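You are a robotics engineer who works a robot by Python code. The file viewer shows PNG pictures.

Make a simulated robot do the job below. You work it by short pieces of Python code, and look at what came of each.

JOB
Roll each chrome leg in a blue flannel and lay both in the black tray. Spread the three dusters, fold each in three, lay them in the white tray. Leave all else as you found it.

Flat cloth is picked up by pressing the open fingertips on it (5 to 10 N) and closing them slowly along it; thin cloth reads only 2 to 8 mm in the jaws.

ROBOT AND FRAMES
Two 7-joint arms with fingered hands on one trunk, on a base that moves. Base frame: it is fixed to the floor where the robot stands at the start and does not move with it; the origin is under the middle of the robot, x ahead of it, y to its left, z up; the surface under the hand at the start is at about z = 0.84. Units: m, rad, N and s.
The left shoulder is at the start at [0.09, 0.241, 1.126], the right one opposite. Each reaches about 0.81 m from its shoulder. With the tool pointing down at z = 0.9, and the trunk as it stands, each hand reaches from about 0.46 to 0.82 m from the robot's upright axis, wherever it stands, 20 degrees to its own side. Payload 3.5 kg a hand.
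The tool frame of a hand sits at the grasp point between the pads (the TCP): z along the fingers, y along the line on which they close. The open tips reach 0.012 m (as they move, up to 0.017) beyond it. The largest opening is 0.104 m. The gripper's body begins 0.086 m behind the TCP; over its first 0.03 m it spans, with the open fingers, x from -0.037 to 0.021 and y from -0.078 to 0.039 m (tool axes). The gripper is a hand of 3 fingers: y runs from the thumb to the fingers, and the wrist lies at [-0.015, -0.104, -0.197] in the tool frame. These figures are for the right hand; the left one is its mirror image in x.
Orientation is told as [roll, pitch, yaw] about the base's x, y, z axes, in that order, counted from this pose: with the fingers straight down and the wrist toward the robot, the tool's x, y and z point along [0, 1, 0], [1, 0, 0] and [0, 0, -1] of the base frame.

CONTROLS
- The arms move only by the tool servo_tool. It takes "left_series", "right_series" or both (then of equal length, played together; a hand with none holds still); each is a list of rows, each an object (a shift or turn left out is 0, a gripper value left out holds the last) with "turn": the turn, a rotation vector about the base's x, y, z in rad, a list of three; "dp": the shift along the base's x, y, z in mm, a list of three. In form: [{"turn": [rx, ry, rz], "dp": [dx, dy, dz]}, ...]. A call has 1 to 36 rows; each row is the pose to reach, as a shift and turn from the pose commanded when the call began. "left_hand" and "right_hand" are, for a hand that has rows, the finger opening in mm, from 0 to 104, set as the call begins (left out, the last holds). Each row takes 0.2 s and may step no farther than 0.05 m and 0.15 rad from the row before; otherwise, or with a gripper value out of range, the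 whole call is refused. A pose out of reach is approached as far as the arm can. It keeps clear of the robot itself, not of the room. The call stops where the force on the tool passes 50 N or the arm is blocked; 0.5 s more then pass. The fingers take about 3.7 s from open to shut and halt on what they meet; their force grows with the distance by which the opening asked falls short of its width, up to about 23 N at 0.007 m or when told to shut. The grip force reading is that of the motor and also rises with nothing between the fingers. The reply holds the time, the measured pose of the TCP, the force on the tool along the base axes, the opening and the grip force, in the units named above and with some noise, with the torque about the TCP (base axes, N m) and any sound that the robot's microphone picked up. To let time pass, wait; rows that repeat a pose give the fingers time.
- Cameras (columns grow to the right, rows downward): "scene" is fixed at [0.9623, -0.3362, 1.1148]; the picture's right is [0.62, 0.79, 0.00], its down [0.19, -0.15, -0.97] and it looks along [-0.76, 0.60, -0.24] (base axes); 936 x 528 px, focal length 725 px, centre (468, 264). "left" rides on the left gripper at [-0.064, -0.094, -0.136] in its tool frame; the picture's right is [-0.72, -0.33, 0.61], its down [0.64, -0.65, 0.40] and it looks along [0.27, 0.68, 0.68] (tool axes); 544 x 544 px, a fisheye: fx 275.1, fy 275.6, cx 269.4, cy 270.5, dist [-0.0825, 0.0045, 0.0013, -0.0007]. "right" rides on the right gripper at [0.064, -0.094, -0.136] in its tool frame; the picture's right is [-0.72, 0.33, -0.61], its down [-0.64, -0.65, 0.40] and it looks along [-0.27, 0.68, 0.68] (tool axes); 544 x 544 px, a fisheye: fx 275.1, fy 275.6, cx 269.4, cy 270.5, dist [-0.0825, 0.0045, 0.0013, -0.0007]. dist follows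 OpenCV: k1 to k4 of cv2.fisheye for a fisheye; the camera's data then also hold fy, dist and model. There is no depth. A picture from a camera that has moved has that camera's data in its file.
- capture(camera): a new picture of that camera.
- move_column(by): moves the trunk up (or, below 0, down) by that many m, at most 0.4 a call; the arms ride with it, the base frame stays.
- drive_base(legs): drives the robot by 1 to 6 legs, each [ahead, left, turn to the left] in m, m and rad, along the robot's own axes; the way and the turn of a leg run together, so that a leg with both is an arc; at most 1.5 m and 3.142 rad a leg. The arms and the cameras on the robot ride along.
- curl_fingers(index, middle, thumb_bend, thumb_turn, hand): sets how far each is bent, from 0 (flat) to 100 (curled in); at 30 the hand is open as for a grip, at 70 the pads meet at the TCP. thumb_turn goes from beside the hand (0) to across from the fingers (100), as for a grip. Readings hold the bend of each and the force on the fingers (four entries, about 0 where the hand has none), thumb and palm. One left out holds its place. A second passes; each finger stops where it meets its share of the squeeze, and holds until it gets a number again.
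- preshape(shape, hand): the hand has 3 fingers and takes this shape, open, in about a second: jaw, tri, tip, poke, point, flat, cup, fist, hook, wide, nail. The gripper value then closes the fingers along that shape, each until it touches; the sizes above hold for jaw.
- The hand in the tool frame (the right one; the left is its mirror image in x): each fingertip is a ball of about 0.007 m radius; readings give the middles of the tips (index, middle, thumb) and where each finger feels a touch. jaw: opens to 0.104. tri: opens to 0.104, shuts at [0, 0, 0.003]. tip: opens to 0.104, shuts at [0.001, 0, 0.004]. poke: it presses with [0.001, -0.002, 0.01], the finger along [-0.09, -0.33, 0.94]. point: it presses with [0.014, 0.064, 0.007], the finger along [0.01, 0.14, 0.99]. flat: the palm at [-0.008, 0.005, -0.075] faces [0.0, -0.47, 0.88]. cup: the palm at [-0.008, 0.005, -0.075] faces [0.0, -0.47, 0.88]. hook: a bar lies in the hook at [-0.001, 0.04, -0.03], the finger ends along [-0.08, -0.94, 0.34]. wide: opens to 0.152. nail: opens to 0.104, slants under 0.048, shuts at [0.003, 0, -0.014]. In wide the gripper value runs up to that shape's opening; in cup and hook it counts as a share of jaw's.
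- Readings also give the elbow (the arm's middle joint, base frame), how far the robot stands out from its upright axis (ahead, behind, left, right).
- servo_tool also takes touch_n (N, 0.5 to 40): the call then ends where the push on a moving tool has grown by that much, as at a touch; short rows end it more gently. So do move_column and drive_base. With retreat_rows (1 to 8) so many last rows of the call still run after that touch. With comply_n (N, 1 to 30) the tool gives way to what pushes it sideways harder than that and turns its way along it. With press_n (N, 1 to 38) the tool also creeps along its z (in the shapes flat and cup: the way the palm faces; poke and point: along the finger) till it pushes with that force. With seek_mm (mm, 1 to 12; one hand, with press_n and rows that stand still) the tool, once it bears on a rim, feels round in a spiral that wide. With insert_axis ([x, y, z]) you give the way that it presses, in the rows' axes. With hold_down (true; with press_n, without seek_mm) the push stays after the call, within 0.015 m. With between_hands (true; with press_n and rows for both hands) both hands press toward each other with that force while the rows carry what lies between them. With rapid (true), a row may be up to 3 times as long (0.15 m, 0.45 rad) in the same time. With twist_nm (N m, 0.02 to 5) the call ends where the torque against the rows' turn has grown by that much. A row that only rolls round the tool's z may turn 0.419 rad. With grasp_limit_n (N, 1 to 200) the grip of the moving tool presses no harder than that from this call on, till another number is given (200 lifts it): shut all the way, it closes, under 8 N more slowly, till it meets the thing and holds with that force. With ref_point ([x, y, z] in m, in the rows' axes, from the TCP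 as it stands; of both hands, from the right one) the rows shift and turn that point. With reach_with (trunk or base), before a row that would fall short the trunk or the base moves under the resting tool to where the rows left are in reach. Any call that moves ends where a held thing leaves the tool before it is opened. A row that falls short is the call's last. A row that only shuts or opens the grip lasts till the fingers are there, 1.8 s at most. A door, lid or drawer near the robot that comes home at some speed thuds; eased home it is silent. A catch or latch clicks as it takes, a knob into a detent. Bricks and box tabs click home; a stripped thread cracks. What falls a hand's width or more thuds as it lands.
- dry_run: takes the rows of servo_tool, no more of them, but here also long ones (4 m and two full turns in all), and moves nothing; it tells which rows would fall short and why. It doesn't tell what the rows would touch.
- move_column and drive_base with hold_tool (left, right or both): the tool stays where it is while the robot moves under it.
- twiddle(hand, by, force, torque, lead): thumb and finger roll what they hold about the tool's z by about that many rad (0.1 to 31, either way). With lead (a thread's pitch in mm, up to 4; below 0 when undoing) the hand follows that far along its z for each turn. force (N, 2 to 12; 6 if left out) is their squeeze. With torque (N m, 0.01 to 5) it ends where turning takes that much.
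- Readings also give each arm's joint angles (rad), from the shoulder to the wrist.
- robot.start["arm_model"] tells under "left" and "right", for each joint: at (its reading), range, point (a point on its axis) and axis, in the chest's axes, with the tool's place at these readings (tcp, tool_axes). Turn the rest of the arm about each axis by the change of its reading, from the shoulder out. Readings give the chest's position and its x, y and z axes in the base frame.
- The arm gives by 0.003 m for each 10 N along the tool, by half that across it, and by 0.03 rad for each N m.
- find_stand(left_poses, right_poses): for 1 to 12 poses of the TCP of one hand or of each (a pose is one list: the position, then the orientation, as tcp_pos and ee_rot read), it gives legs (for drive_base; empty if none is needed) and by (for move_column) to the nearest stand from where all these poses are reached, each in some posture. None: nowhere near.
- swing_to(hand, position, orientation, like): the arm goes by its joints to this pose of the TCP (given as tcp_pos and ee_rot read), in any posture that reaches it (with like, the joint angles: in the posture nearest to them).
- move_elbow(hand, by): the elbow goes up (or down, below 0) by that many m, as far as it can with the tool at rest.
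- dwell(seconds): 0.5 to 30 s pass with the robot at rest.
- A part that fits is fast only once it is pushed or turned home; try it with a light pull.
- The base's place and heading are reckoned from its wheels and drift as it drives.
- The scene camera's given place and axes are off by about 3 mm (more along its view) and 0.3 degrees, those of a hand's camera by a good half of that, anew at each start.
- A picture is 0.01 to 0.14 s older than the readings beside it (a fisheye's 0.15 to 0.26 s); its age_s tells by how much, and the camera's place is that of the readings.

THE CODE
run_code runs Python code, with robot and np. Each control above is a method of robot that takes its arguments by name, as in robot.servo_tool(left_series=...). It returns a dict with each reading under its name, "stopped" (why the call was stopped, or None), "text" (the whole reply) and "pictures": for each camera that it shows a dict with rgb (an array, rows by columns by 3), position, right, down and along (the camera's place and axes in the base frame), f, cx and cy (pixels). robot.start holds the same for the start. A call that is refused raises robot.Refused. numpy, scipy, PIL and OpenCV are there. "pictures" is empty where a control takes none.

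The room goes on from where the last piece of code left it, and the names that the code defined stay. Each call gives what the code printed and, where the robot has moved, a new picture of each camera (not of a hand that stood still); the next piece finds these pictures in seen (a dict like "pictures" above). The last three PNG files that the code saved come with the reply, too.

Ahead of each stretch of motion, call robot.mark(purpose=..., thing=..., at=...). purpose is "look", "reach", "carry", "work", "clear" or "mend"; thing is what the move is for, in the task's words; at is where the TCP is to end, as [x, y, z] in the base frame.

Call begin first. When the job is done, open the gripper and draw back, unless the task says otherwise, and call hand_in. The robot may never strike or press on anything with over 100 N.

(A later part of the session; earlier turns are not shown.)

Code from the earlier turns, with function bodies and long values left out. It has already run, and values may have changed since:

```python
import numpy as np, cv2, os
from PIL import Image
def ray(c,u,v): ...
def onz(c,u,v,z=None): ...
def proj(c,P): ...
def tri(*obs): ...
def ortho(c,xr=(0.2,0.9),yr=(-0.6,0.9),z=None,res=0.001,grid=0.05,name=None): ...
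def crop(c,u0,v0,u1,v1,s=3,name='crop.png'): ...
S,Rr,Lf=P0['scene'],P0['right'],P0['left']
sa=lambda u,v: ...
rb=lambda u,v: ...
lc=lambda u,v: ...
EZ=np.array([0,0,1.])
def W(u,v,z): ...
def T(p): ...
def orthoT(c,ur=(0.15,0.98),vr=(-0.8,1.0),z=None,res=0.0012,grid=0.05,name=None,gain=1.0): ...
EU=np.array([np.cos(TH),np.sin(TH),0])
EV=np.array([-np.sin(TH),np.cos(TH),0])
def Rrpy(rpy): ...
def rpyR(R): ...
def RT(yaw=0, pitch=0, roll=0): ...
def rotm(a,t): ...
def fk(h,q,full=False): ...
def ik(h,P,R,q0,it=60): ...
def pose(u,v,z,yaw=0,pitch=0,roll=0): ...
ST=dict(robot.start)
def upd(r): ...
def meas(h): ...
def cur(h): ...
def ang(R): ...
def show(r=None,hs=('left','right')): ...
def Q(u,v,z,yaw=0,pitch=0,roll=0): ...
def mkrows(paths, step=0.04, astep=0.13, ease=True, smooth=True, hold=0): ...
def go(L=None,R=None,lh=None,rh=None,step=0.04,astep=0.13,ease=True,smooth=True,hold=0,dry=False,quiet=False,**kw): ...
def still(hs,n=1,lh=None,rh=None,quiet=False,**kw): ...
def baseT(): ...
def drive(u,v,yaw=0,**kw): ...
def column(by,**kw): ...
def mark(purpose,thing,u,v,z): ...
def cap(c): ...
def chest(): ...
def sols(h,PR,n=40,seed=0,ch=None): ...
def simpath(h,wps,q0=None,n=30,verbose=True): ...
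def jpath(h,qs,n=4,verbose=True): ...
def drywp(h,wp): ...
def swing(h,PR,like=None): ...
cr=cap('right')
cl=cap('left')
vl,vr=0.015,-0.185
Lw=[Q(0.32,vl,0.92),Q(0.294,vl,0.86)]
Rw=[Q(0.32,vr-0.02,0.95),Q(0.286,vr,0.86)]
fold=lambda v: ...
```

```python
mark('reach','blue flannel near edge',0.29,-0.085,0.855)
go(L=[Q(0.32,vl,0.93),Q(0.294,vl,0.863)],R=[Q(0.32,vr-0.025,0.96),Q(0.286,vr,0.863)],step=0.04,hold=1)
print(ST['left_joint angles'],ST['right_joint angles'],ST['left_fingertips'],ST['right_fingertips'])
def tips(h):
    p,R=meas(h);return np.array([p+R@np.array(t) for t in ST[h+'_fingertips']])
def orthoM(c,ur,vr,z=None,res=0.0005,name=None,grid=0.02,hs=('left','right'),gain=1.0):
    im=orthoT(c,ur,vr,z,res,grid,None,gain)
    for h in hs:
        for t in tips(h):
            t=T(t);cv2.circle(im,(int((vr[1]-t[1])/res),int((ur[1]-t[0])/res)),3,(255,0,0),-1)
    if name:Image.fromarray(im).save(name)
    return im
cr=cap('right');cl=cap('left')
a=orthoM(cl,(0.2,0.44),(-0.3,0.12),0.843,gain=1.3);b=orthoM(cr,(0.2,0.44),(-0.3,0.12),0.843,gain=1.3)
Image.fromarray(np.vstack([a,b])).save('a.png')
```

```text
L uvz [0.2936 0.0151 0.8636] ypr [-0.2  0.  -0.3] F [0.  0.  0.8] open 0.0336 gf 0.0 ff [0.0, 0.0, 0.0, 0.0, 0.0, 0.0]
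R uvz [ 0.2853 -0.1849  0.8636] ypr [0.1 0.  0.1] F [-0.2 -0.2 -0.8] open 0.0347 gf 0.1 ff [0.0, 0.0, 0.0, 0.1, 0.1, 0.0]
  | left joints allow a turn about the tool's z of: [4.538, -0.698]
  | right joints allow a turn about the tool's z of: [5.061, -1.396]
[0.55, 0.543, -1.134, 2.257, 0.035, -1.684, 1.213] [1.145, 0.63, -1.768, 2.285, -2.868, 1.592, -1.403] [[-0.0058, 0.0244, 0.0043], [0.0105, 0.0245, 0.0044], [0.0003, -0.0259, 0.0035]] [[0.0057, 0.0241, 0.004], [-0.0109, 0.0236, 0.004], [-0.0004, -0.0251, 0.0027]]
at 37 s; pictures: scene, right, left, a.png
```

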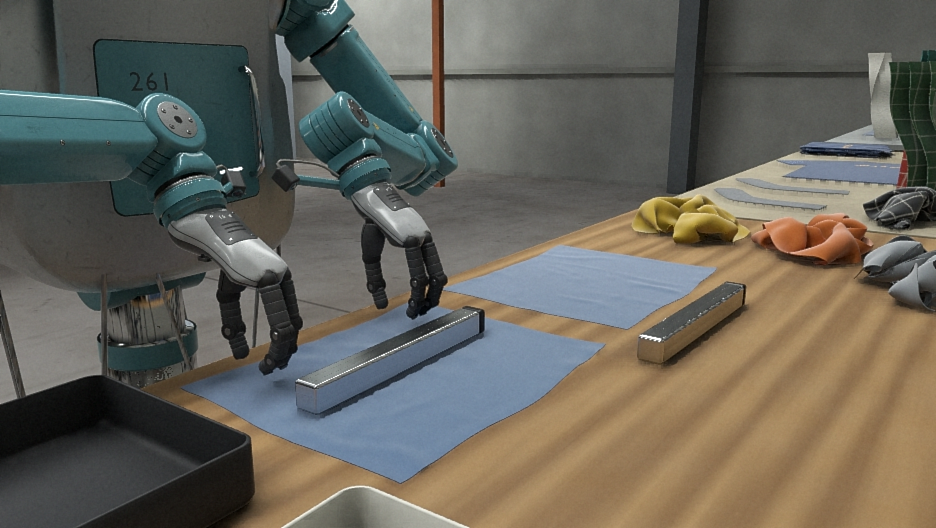

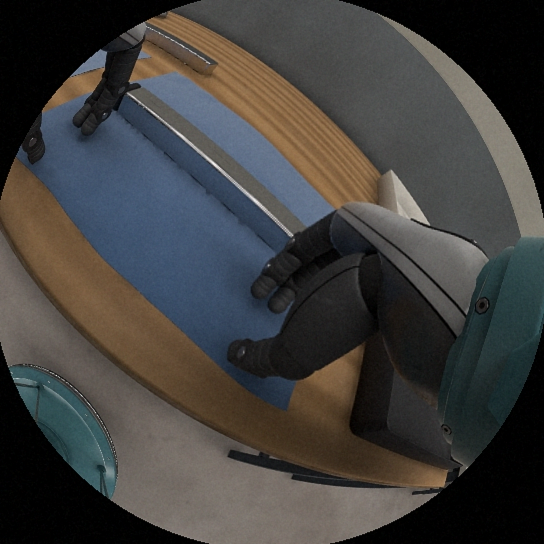

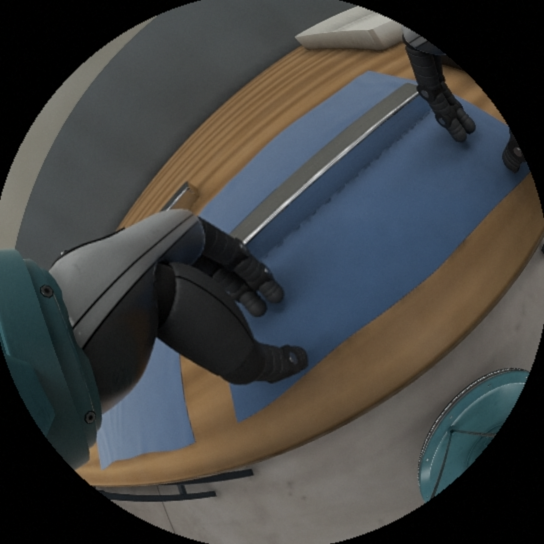

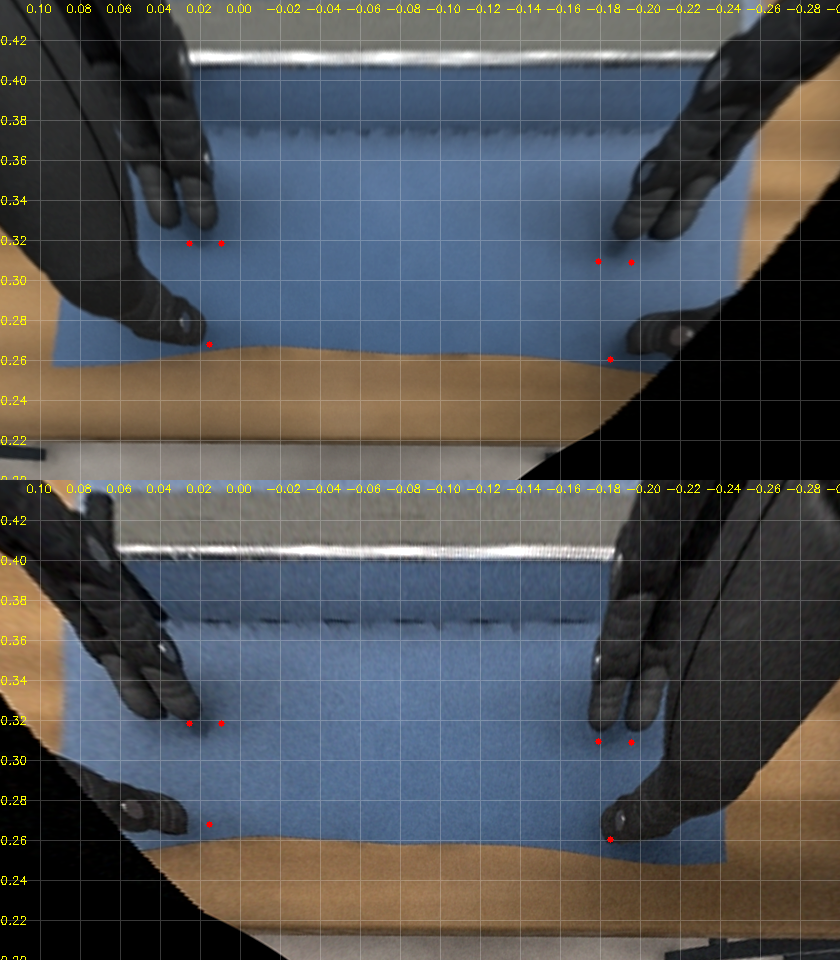

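```python
go(L=[Q(0.296,vl,0.856)],R=[Q(0.286,vr,0.856)],step=0.004,ease=False,hold=2,press_n=6)
zl=meas('left')[0][2];zr=meas('right')[0][2]
def rel(h,du=0,dv=0,dz=0):
    p,R=cur(h);return (p+W(du,dv,dz),R)
mark('work','blue flannel near edge',0.303,-0.085,0.853)
go(L=[rel('left',0.012)],R=[rel('right',0.012)],lh=0,rh=0,step=0.002,ease=False,hold=3,press_n=6)
print(ST['left_fingertips'],ST['right_fingertips'])
```

```text
L uvz [0.2957 0.0144 0.854 ] ypr [-0.1 -0.2 -0.4] F [-0.6 -0.   7.4] open 0.0342 gf 0.1 ff [0.0, 0.0, 0.0, 0.1, 0.1, 0.0]
R uvz [ 0.2855 -0.1845  0.8524] ypr [ 0.1 -0.1  0.2] F [ 0.6 -1.5  7.7] open 0.0349 gf 0.2 ff [0.3, 0.0, 0.0, 0.0, 0.4, 0.0]
  | left joints allow a turn about the tool's z of: [4.538, -0.524]
  | right joints allow a turn about the tool's z of: [5.585, -0.175]
L uvz [0.3078 0.0145 0.8544] ypr [ 0.3  0.  -0.2] F [ 0.6 -1.3  5.6] open 0.0 gf 22.5 ff [0.0, 0.0, 0.0, 0.0, 0.1, 0.0]
R uvz [ 0.2982 -0.184   0.8528] ypr [-0.3  0.1  0.1] F [ 1.2 -1.3  5.9] open 0.0 gf 23.0 ff [0.0, 0.0, 0.1, 0.1, 1.5, 0.0]
  | left joints allow a turn about the tool's z of: [4.538, -0.524]
  | right joints allow a turn about the tool's z of: [5.585, -1.396]
[[-0.0073, 0.0023, 0.0037], [0.0121, -0.0033, 0.003], [-0.0001, -0.0079, 0.0042]] [[0.0079, 0.0037, 0.004], [-0.0113, -0.0001, 0.0028], [0.0002, -0.0088, 0.0034]]
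at 41 s; pictures: scene, right, left
```

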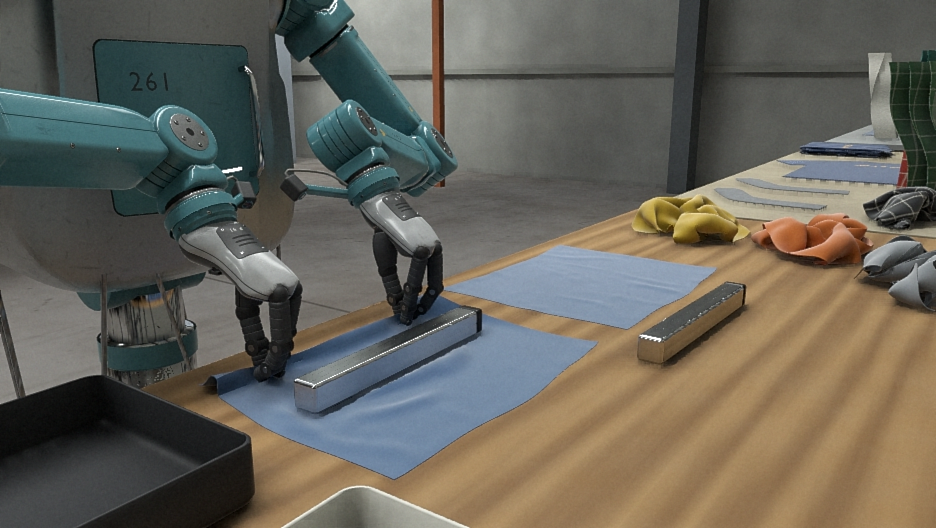

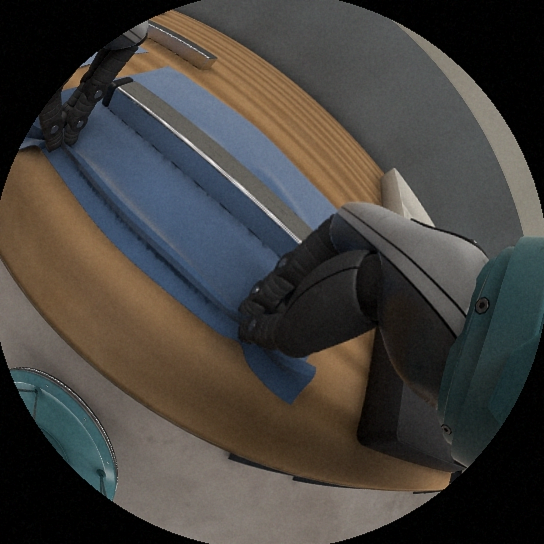

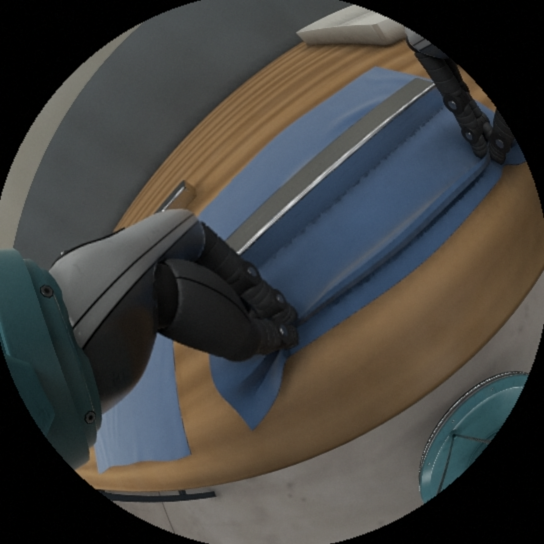

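```python
cr=seen['right'];cl=seen['left'];cs=seen['scene']
a=orthoM(cl,(0.24,0.56),(-0.3,0.12),0.843,gain=1.3);b=orthoM(cr,(0.24,0.56),(-0.3,0.12),0.843,gain=1.3)
Image.fromarray(np.vstack([a,b])).save('a.png')
crop(cs,170,270,620,490,3,'b.png')
a=crop(cl,170,260,370,460,4,None);b=crop(cr,170,240,370,440,4,None);Image.fromarray(np.hstack([a,b])).save('c.png')
print(T(onz(cs,295,381,0.868)),T(onz(S,401,483)),T(onz(cs,395,478)))
```

```text
[ 0.3714 -0.2146  0.868 ] [ 0.5219 -0.2547  0.842 ] [ 0.5141 -0.2521  0.842 ]
at 41 s; pictures: a.png, b.png, c.png
```

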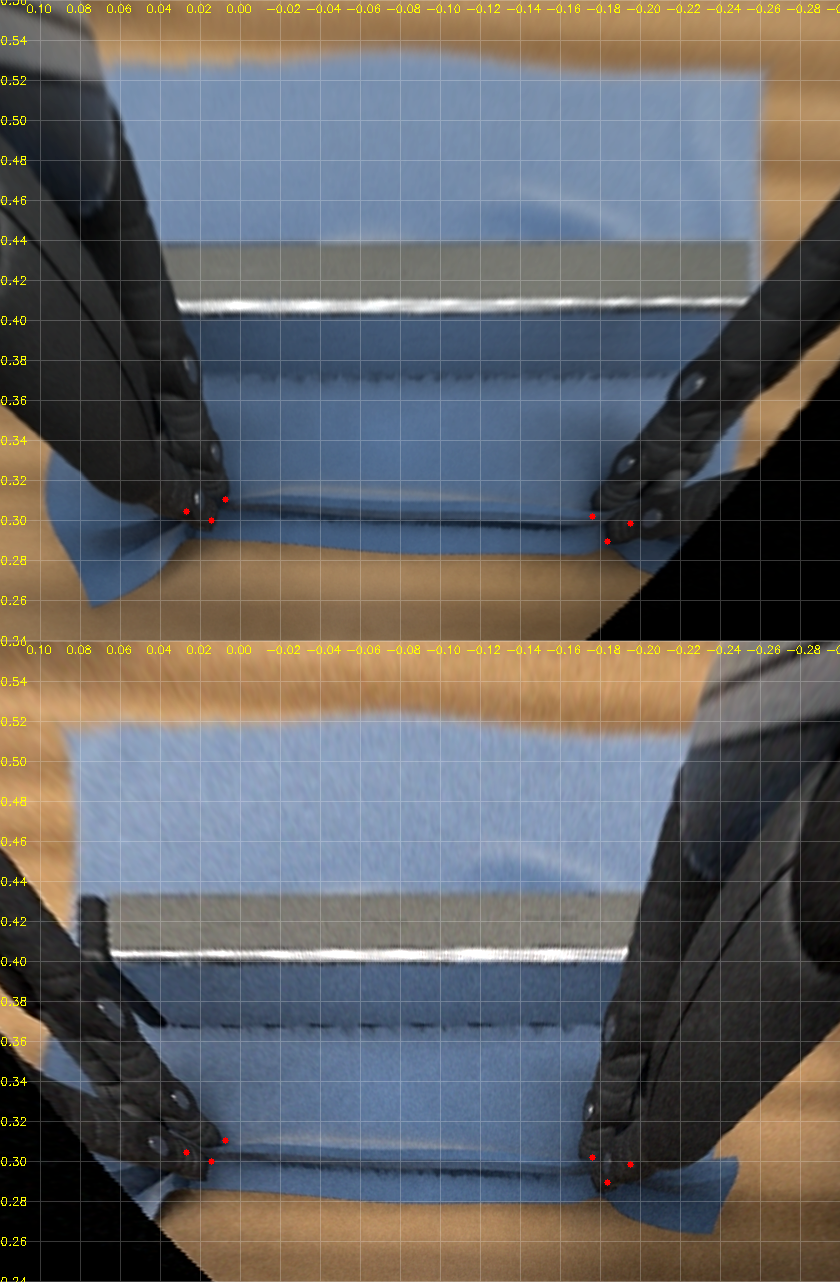

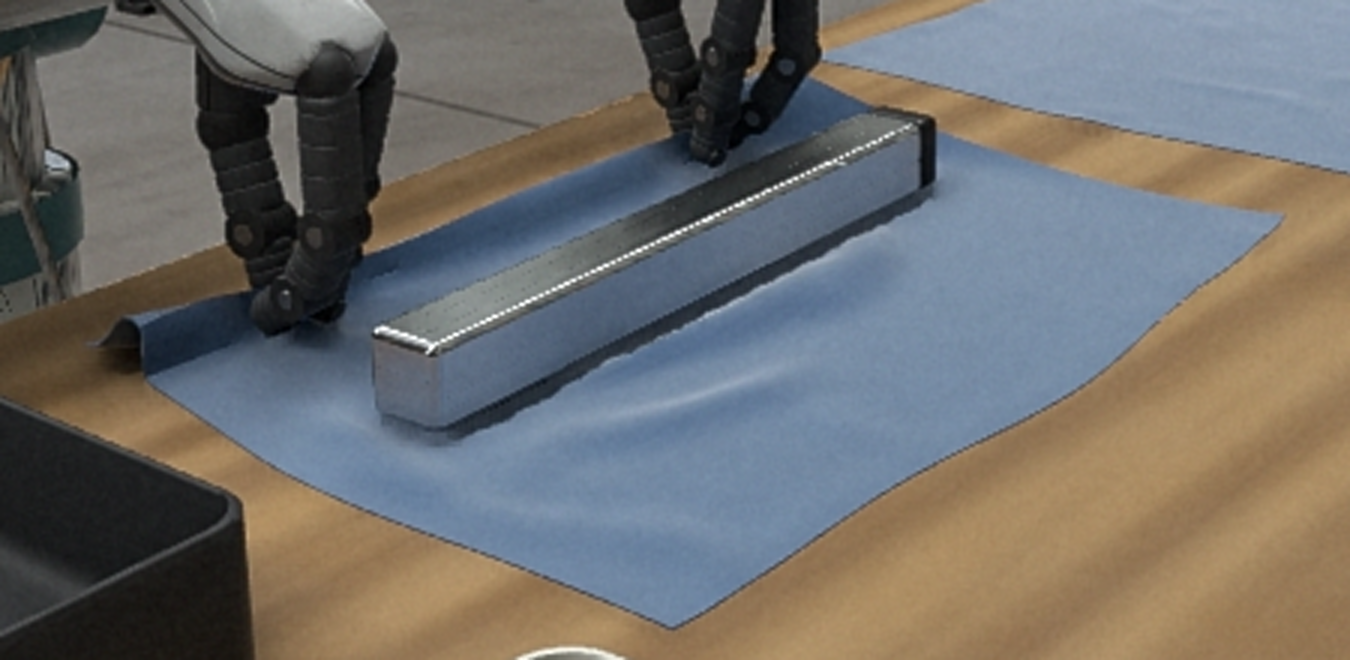

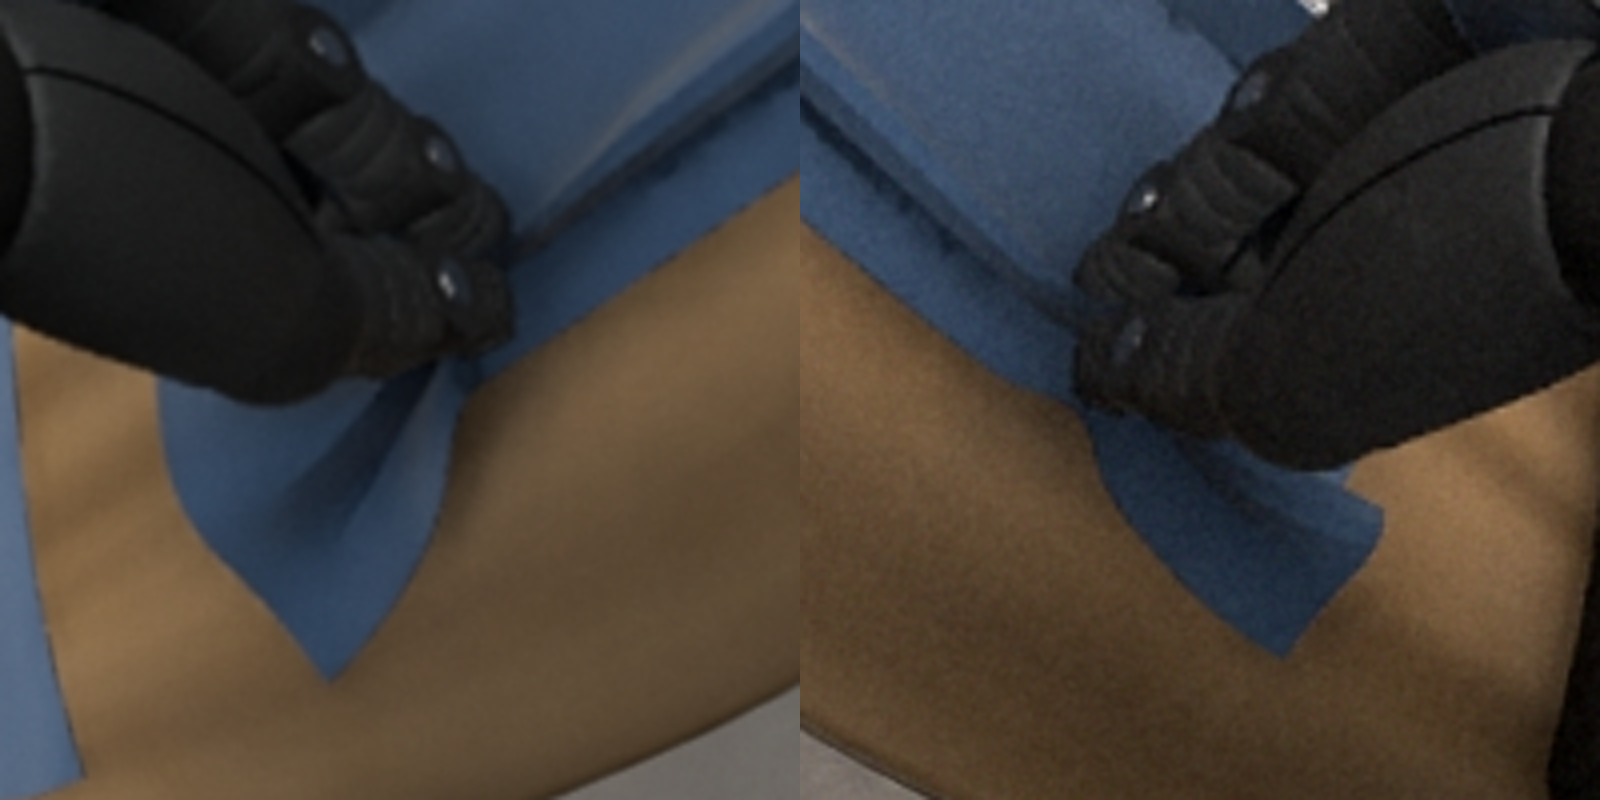

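```python
def flap(v,Lc,un,slack=0.003):
    zb=0.843+0.009;r=Lc-slack;r2=r-0.026
    pts=[(un-r*np.cos(a),zb+r*np.sin(a)) for a in np.radians([25,55,88])]+[(un+(r2+0.001)*np.sin(0.75),zb+0.026+(r2+0.001)*np.cos(0.75)),(un+r2+0.010,zb+0.028)]
    return [Q(u,v,z,0,p) for (u,z),p in zip(pts,[3,10,20,29,35])]
mark('work','blue flannel',0.415,-0.085,0.88)
Lw=flap(vl,0.062,0.369);Rw=flap(vr,0.069,0.369)
for p,R in Lw+Rw:print(T(p))
go(L=Lw,R=Rw,step=0.014,hold=1)
cs=cap('scene');crop(cs,170,270,620,490,3,'b.png');
```

```text
[0.3155 0.015  0.8769]
[0.3352 0.015  0.9003]
[0.3669 0.015  0.911 ]
[0.3922 0.015  0.9029]
[0.412 0.015 0.88 ]
[ 0.3092 -0.185   0.8799]
[ 0.3311 -0.185   0.9061]
[ 0.3667 -0.185   0.918 ]
[ 0.3969 -0.185   0.908 ]
[ 0.419 -0.185  0.88 ]
L uvz [0.4113 0.0148 0.8784] ypr [-0.2 35.  -0. ] F [-1.3 -0.1  2.2] open 0.0 gf 23.1 ff [0.1, 0.0, 0.0, 0.1, 0.0, 0.0]
R uvz [ 0.4181 -0.1855  0.8773] ypr [ 0.2 35.   0. ] F [-0.9  0.2  1.4] open 0.0 gf 23.2 ff [0.1, 0.1, 0.0, 0.0, 0.0, 0.0]
  | left joints allow a turn about the tool's z of: [1.396, -1.222]
  | right joints allow a turn about the tool's z of: [1.047, -0.524]
at 45 s; pictures: scene, right, left, b.png
```

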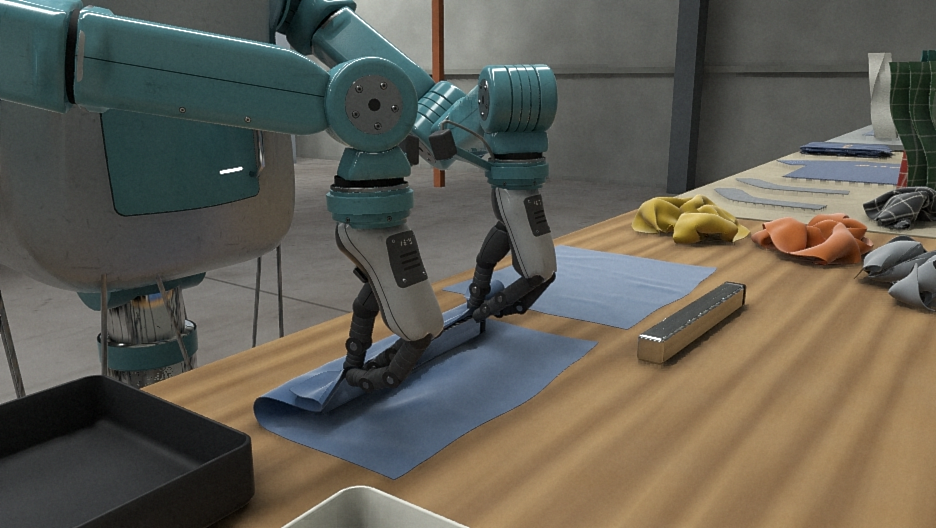

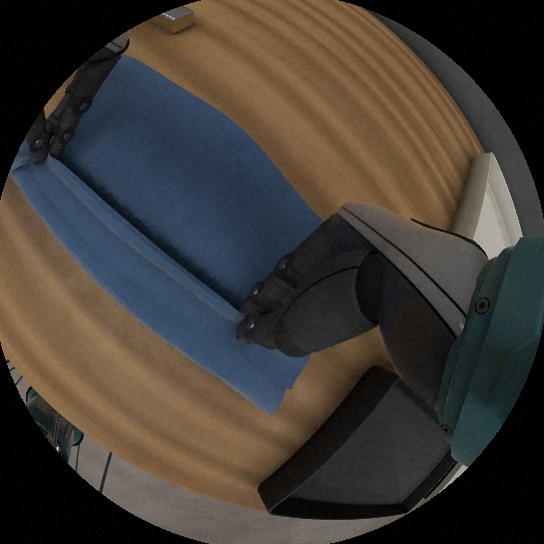

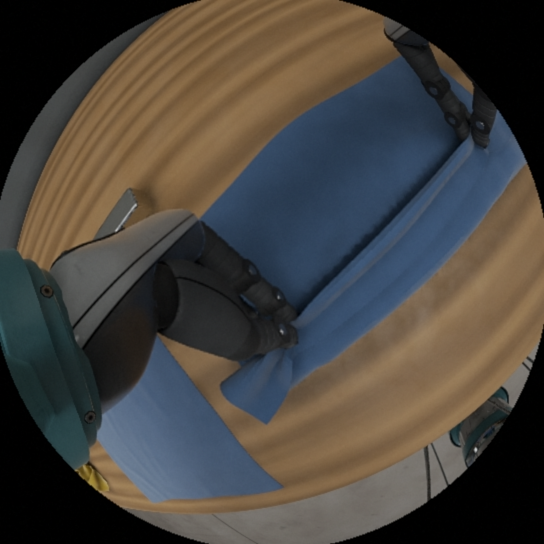

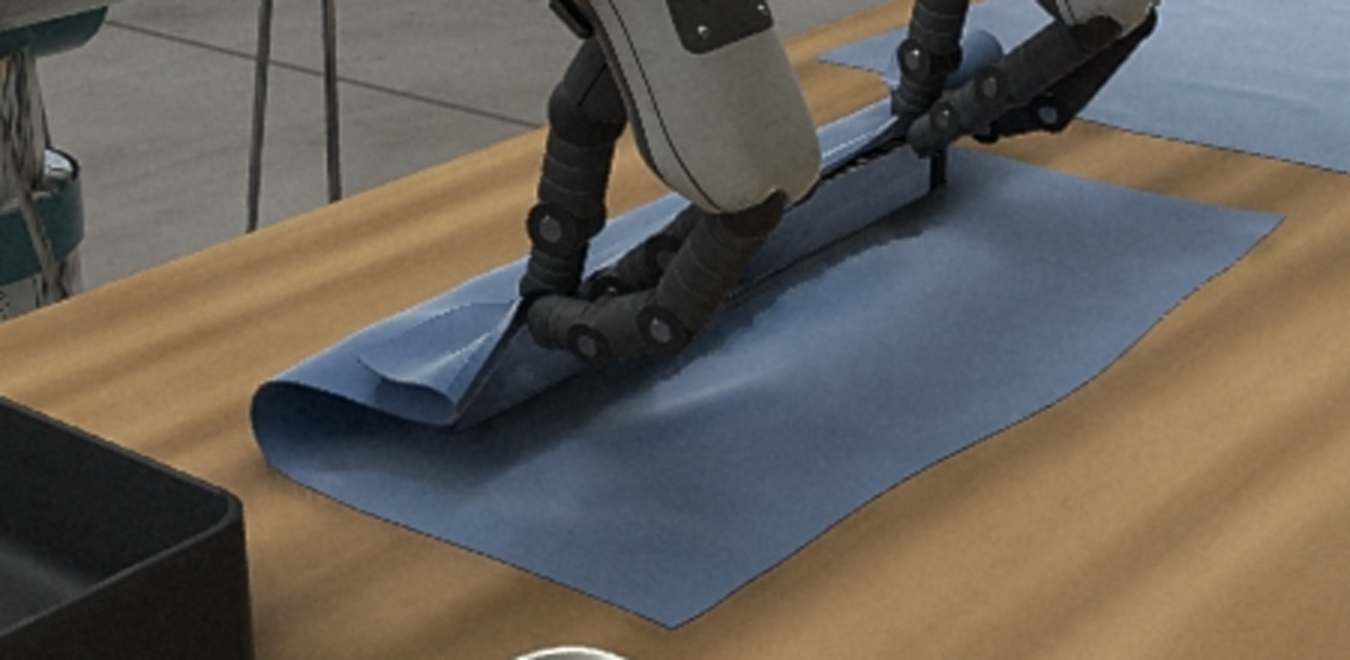

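```python
cr=seen['right'];cl=seen['left'];cs=seen['scene']
a=orthoM(cl,(0.32,0.56),(-0.3,0.12),0.872,gain=1.5);b=orthoM(cr,(0.32,0.56),(-0.3,0.12),0.872,gain=1.5)
Image.fromarray(np.vstack([a,b])).save('a.png')
def side(c,v,ur=(0.3,0.56),zr=(0.83,0.92),res=0.0003,name=None,gain=1.3,grid=0.01):
    us=np.arange(ur[0],ur[1],res);zs=np.arange(zr[1],zr[0],-res);Z,U=np.meshgrid(zs,us,indexing='ij')
    uv=proj(c,U[...,None]*EU+v*EV+Z[...,None]*EZ).astype(np.float32)
    im=cv2.remap(np.ascontiguousarray(c['rgb']),uv[...,0],uv[...,1],cv2.INTER_CUBIC);im=np.clip(im*float(gain),0,255).astype(np.uint8);ov=im.copy()
    gu=np.arange(np.ceil(ur[0]/grid)*grid,ur[1],grid);gz=np.arange(np.ceil(zr[0]/grid)*grid,zr[1],grid)
    for u in gu: cv2.line(ov,(int((u-ur[0])/res),0),(int((u-ur[0])/res),im.shape[0]),(255,255,255),1)
    for z in gz: cv2.line(ov,(0,int((zr[1]-z)/res)),(im.shape[1],int((zr[1]-z)/res)),(255,255,255),1)
    im=cv2.addWeighted(im,.82,ov,.18,0)
    for u in gu[::2]: cv2.putText(im,'%.2f'%u,(int((u-ur[0])/res)-14,12),0,0.38,(255,255,0),1)
    for z in gz: cv2.putText(im,'%.2f'%z,(0,int((zr[1]-z)/res)+4),0,0.38,(255,255,0),1)
    if name:Image.fromarray(im).save(name)
    return im
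side(cs,-0.247,name='b.png')
crop(cs,400,270,530,360,8,'c.png')
print(T(onz(cs,170+945/3,270+187/3,0.843)),T(onz(cs,170+930/3,270+192/3,0.843)))
```

```text
[0.3964 0.041  0.843 ] [0.3949 0.0332 0.843 ]
at 45 s; pictures: a.png, b.png, c.png
```

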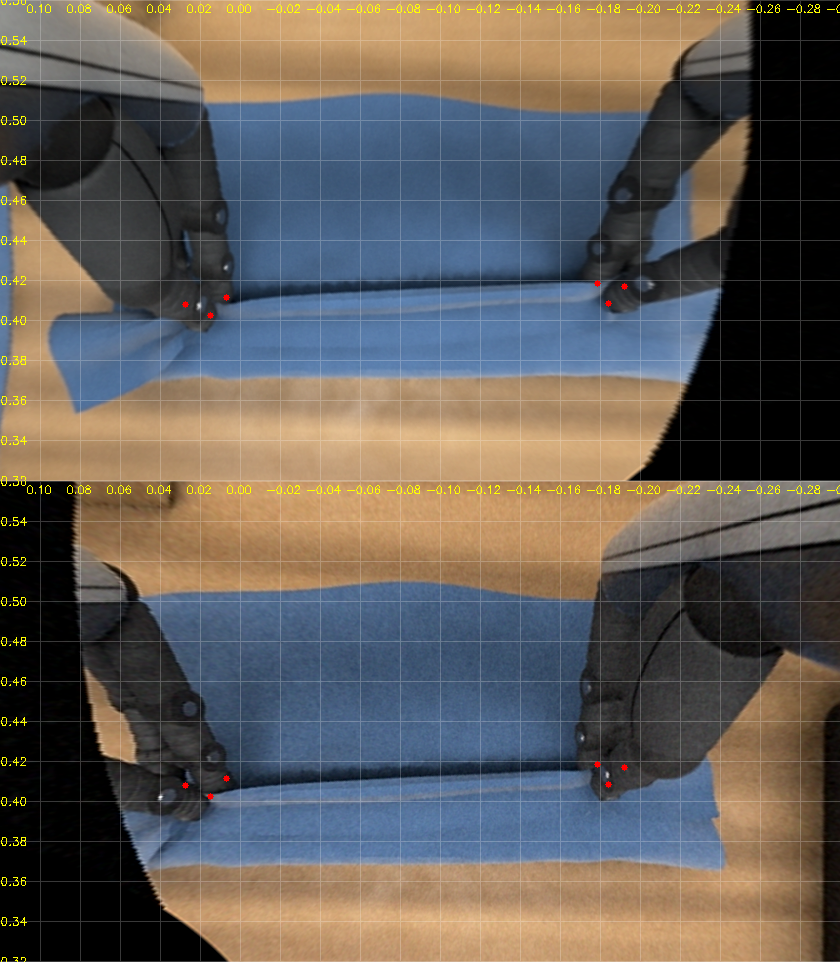

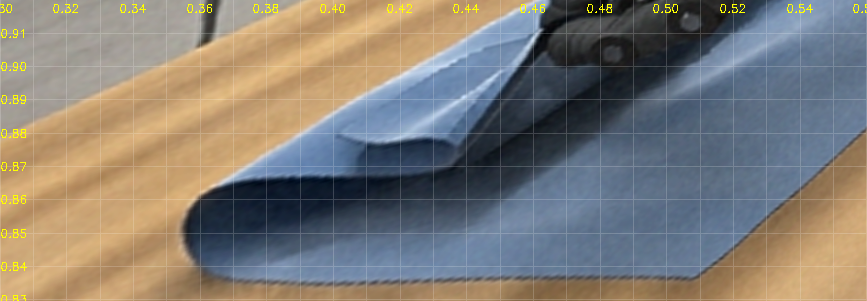

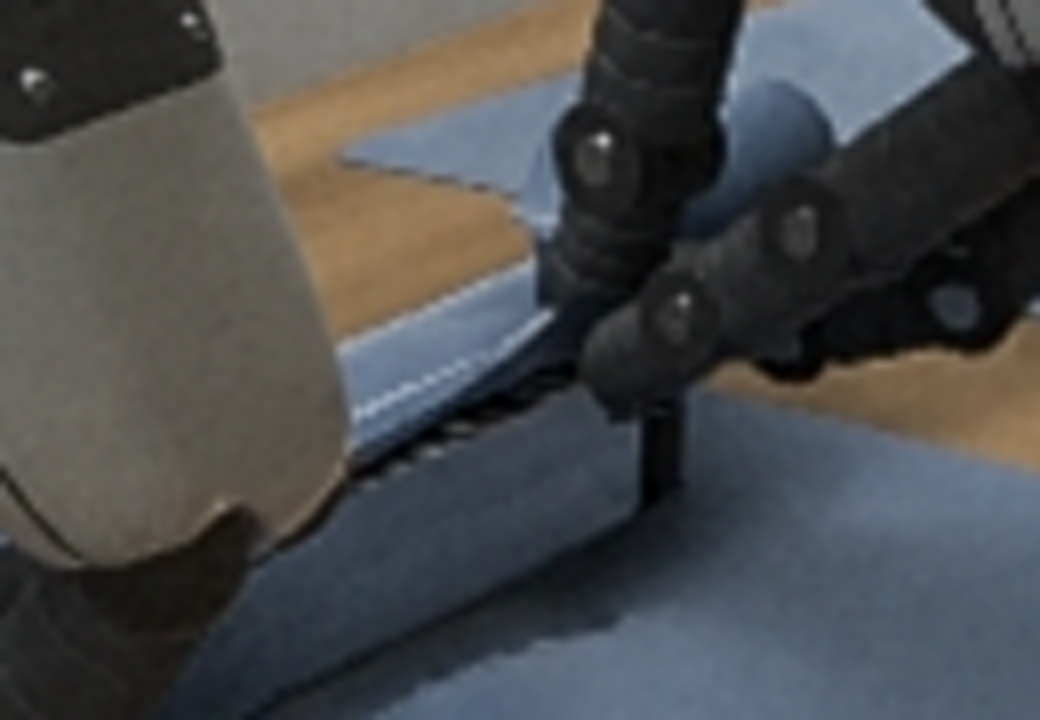

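```python
mark('work','blue flannel hem',0.45,-0.085,0.885)
go(L=[Q(0.428,vl,0.876,0,33),Q(0.448,vl,0.872,0,25),Q(0.455,vl,0.895,0,15)],R=[Q(0.435,vr,0.876,0,33),Q(0.453,vr,0.872,0,25),Q(0.457,vr,0.895,0,15)],lh=30,rh=30,step=0.006,ease=False,hold=1)
cs=cap('scene');crop(cs,170,270,620,490,3,'b.png');
cr=cap('right');cl=cap('left')
a=orthoM(cl,(0.32,0.56),(-0.3,0.12),0.868,gain=1.5);b=orthoM(cr,(0.32,0.56),(-0.3,0.12),0.868,gain=1.5)
Image.fromarray(np.vstack([a,b])).save('a.png')
```

```text
L uvz [0.4546 0.0157 0.8923] ypr [-0.3 15.3 -0.1] F [-0.1 -0.1 -1. ] open 0.031 gf 0.0 ff [0.1, 0.0, 0.1, 0.0, 0.0, 0.0]
R uvz [ 0.4565 -0.1856  0.8926] ypr [ 0.2 15.3 -0. ] F [ 0.1 -0.8 -0.1] open 0.0307 gf 0.1 ff [0.0, 0.1, 0.0, 0.0, 0.0, 0.0]
  | left joints allow a turn about the tool's z of: [1.745, -1.396]
  | right joints allow a turn about the tool's z of: [1.396, -0.698]
at 47 s; pictures: scene, right, left, b.png, a.png
```

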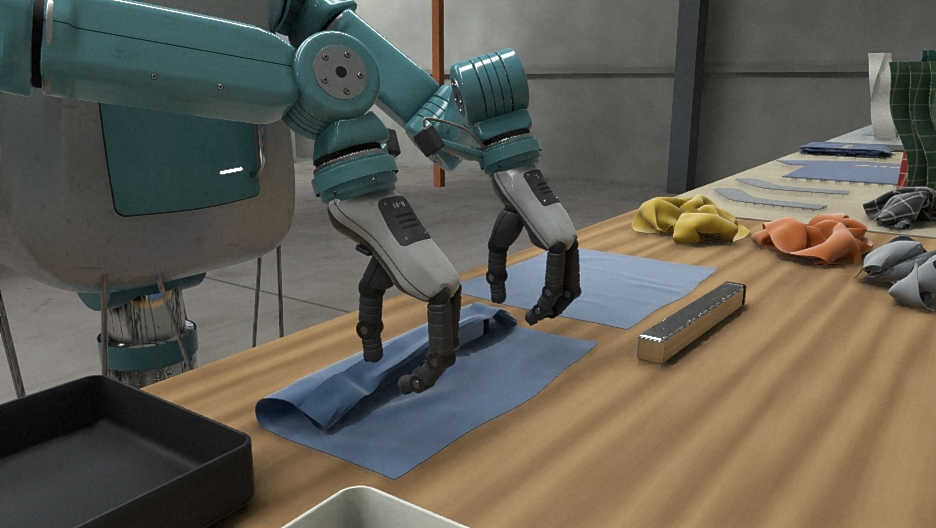

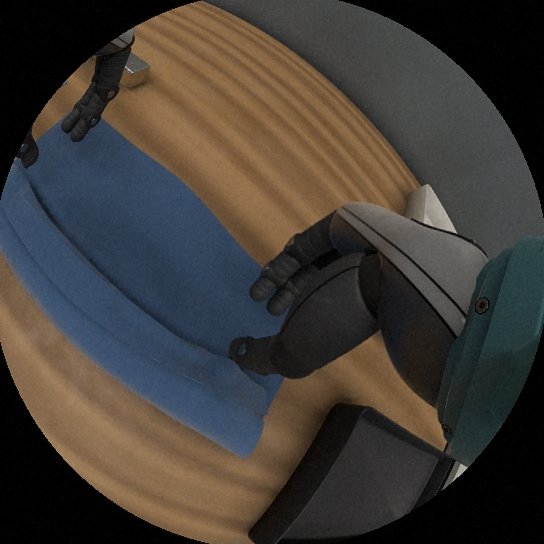

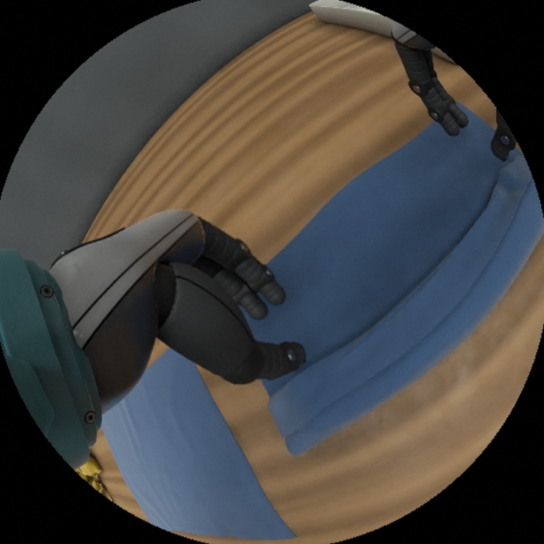

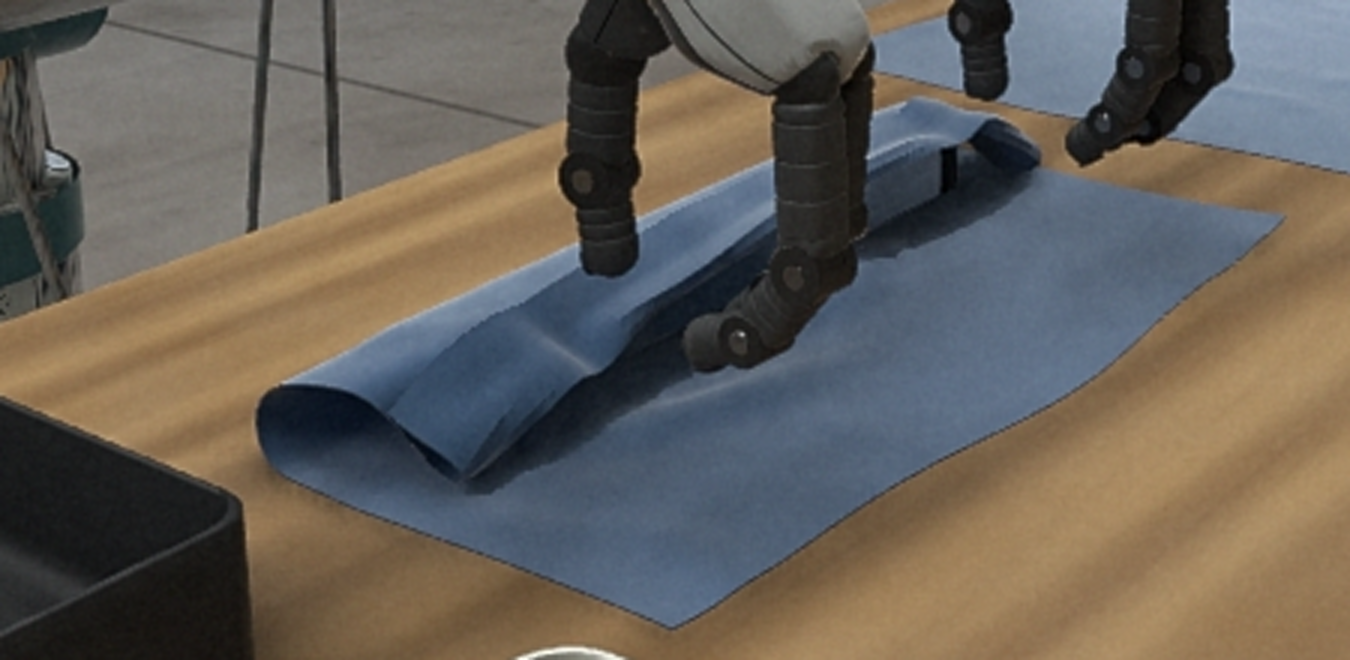

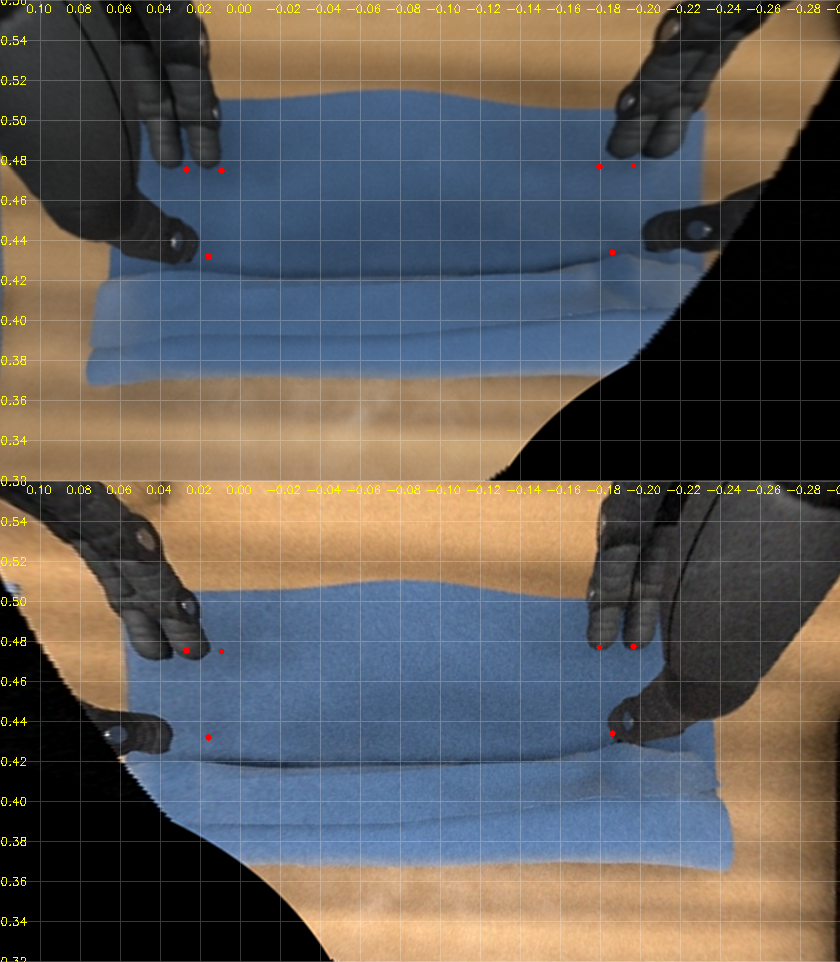

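```python
cs=seen['scene']
crop(cs,440,290,540,350,12,'c.png')
for uv in[(486.5,334.5),(484,335.5),(488.5,333)]:print(T(onz(cs,*uv,0.843)))
print(tips('left')@np.array([EU,EV,EZ]).T,tips('right')@np.array([EU,EV,EZ]).T,ST['left_fingertips'],ST['right_fingertips'])
```

```text
[0.4018 0.0359 0.843 ]
[0.4013 0.0316 0.843 ]
[0.4009 0.0414 0.843 ]
[[0.475  0.0091 0.883 ]
 [0.4755 0.0265 0.8821]
 [0.4316 0.016  0.8956]] [[ 0.4768 -0.1795  0.8823]
 [ 0.4772 -0.1965  0.8836]
 [ 0.4336 -0.1861  0.896 ]] [[-0.0064, 0.0221, 0.0036], [0.011, 0.0227, 0.0043], [0.0002, -0.0231, 0.0029]] [[0.006, 0.0223, 0.0046], [-0.011, 0.0223, 0.0032], [-0.0005, -0.023, 0.0028]]
at 47 s; pictures: c.png
```

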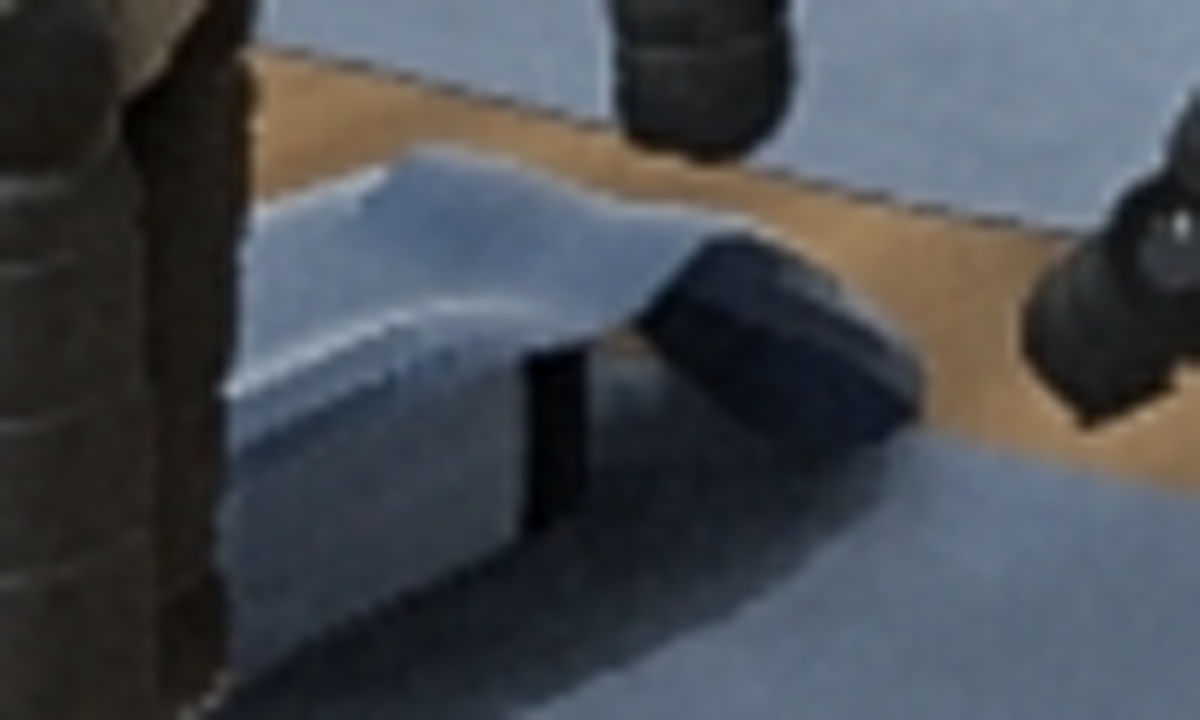

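```python
def TQ(h,u,v,z,pitch=5,yaw=0):
    # pose that puts the thumb tip's middle at (u,v,z)
    R=RT(yaw,pitch);return (W(u,v,z)-R@np.array([0,-0.023,0.003]),R)
mark('work','chrome leg in flannel',0.414,-0.085,0.877)
go(L=[TQ('left',0.402,vl,0.897,8),TQ('left',0.391,vl,0.882)],R=[TQ('right',0.402,vr,0.897,8),TQ('right',0.391,vr,0.882)],step=0.015,quiet=True)
go(L=[TQ('left',0.391,vl,0.876)],R=[TQ('right',0.391,vr,0.876)],step=0.003,ease=False,hold=2,press_n=5)
def tipsT(h): return tips(h)@np.array([EU,EV,EZ]).T
print(tipsT('left')[2],tipsT('right')[2])
cs=cap('scene');crop(cs,170,270,620,490,3,'b.png');
```

```text
L uvz [0.414  0.0151 0.8801] ypr [-0.2  5.2  0.1] F [-0.9  0.1  7.5] open 0.0303 gf 0.0 ff [0.0, 0.0, 0.0, 0.0, 1.1, 0.0]
R uvz [ 0.414  -0.1852  0.8788] ypr [0.1 5.3 0.1] F [-0.1 -1.3  6.8] open 0.0294 gf 0.1 ff [0.0, 0.0, 0.0, 0.1, 1.5, 0.0]
  | left joints allow a turn about the tool's z of: [2.618, -2.269]
  | right joints allow a turn about the tool's z of: [2.269, -0.873]
[0.3907 0.0154 0.8793] [ 0.3908 -0.1859  0.8782]
at 50 s; pictures: scene, right, left, b.png
```

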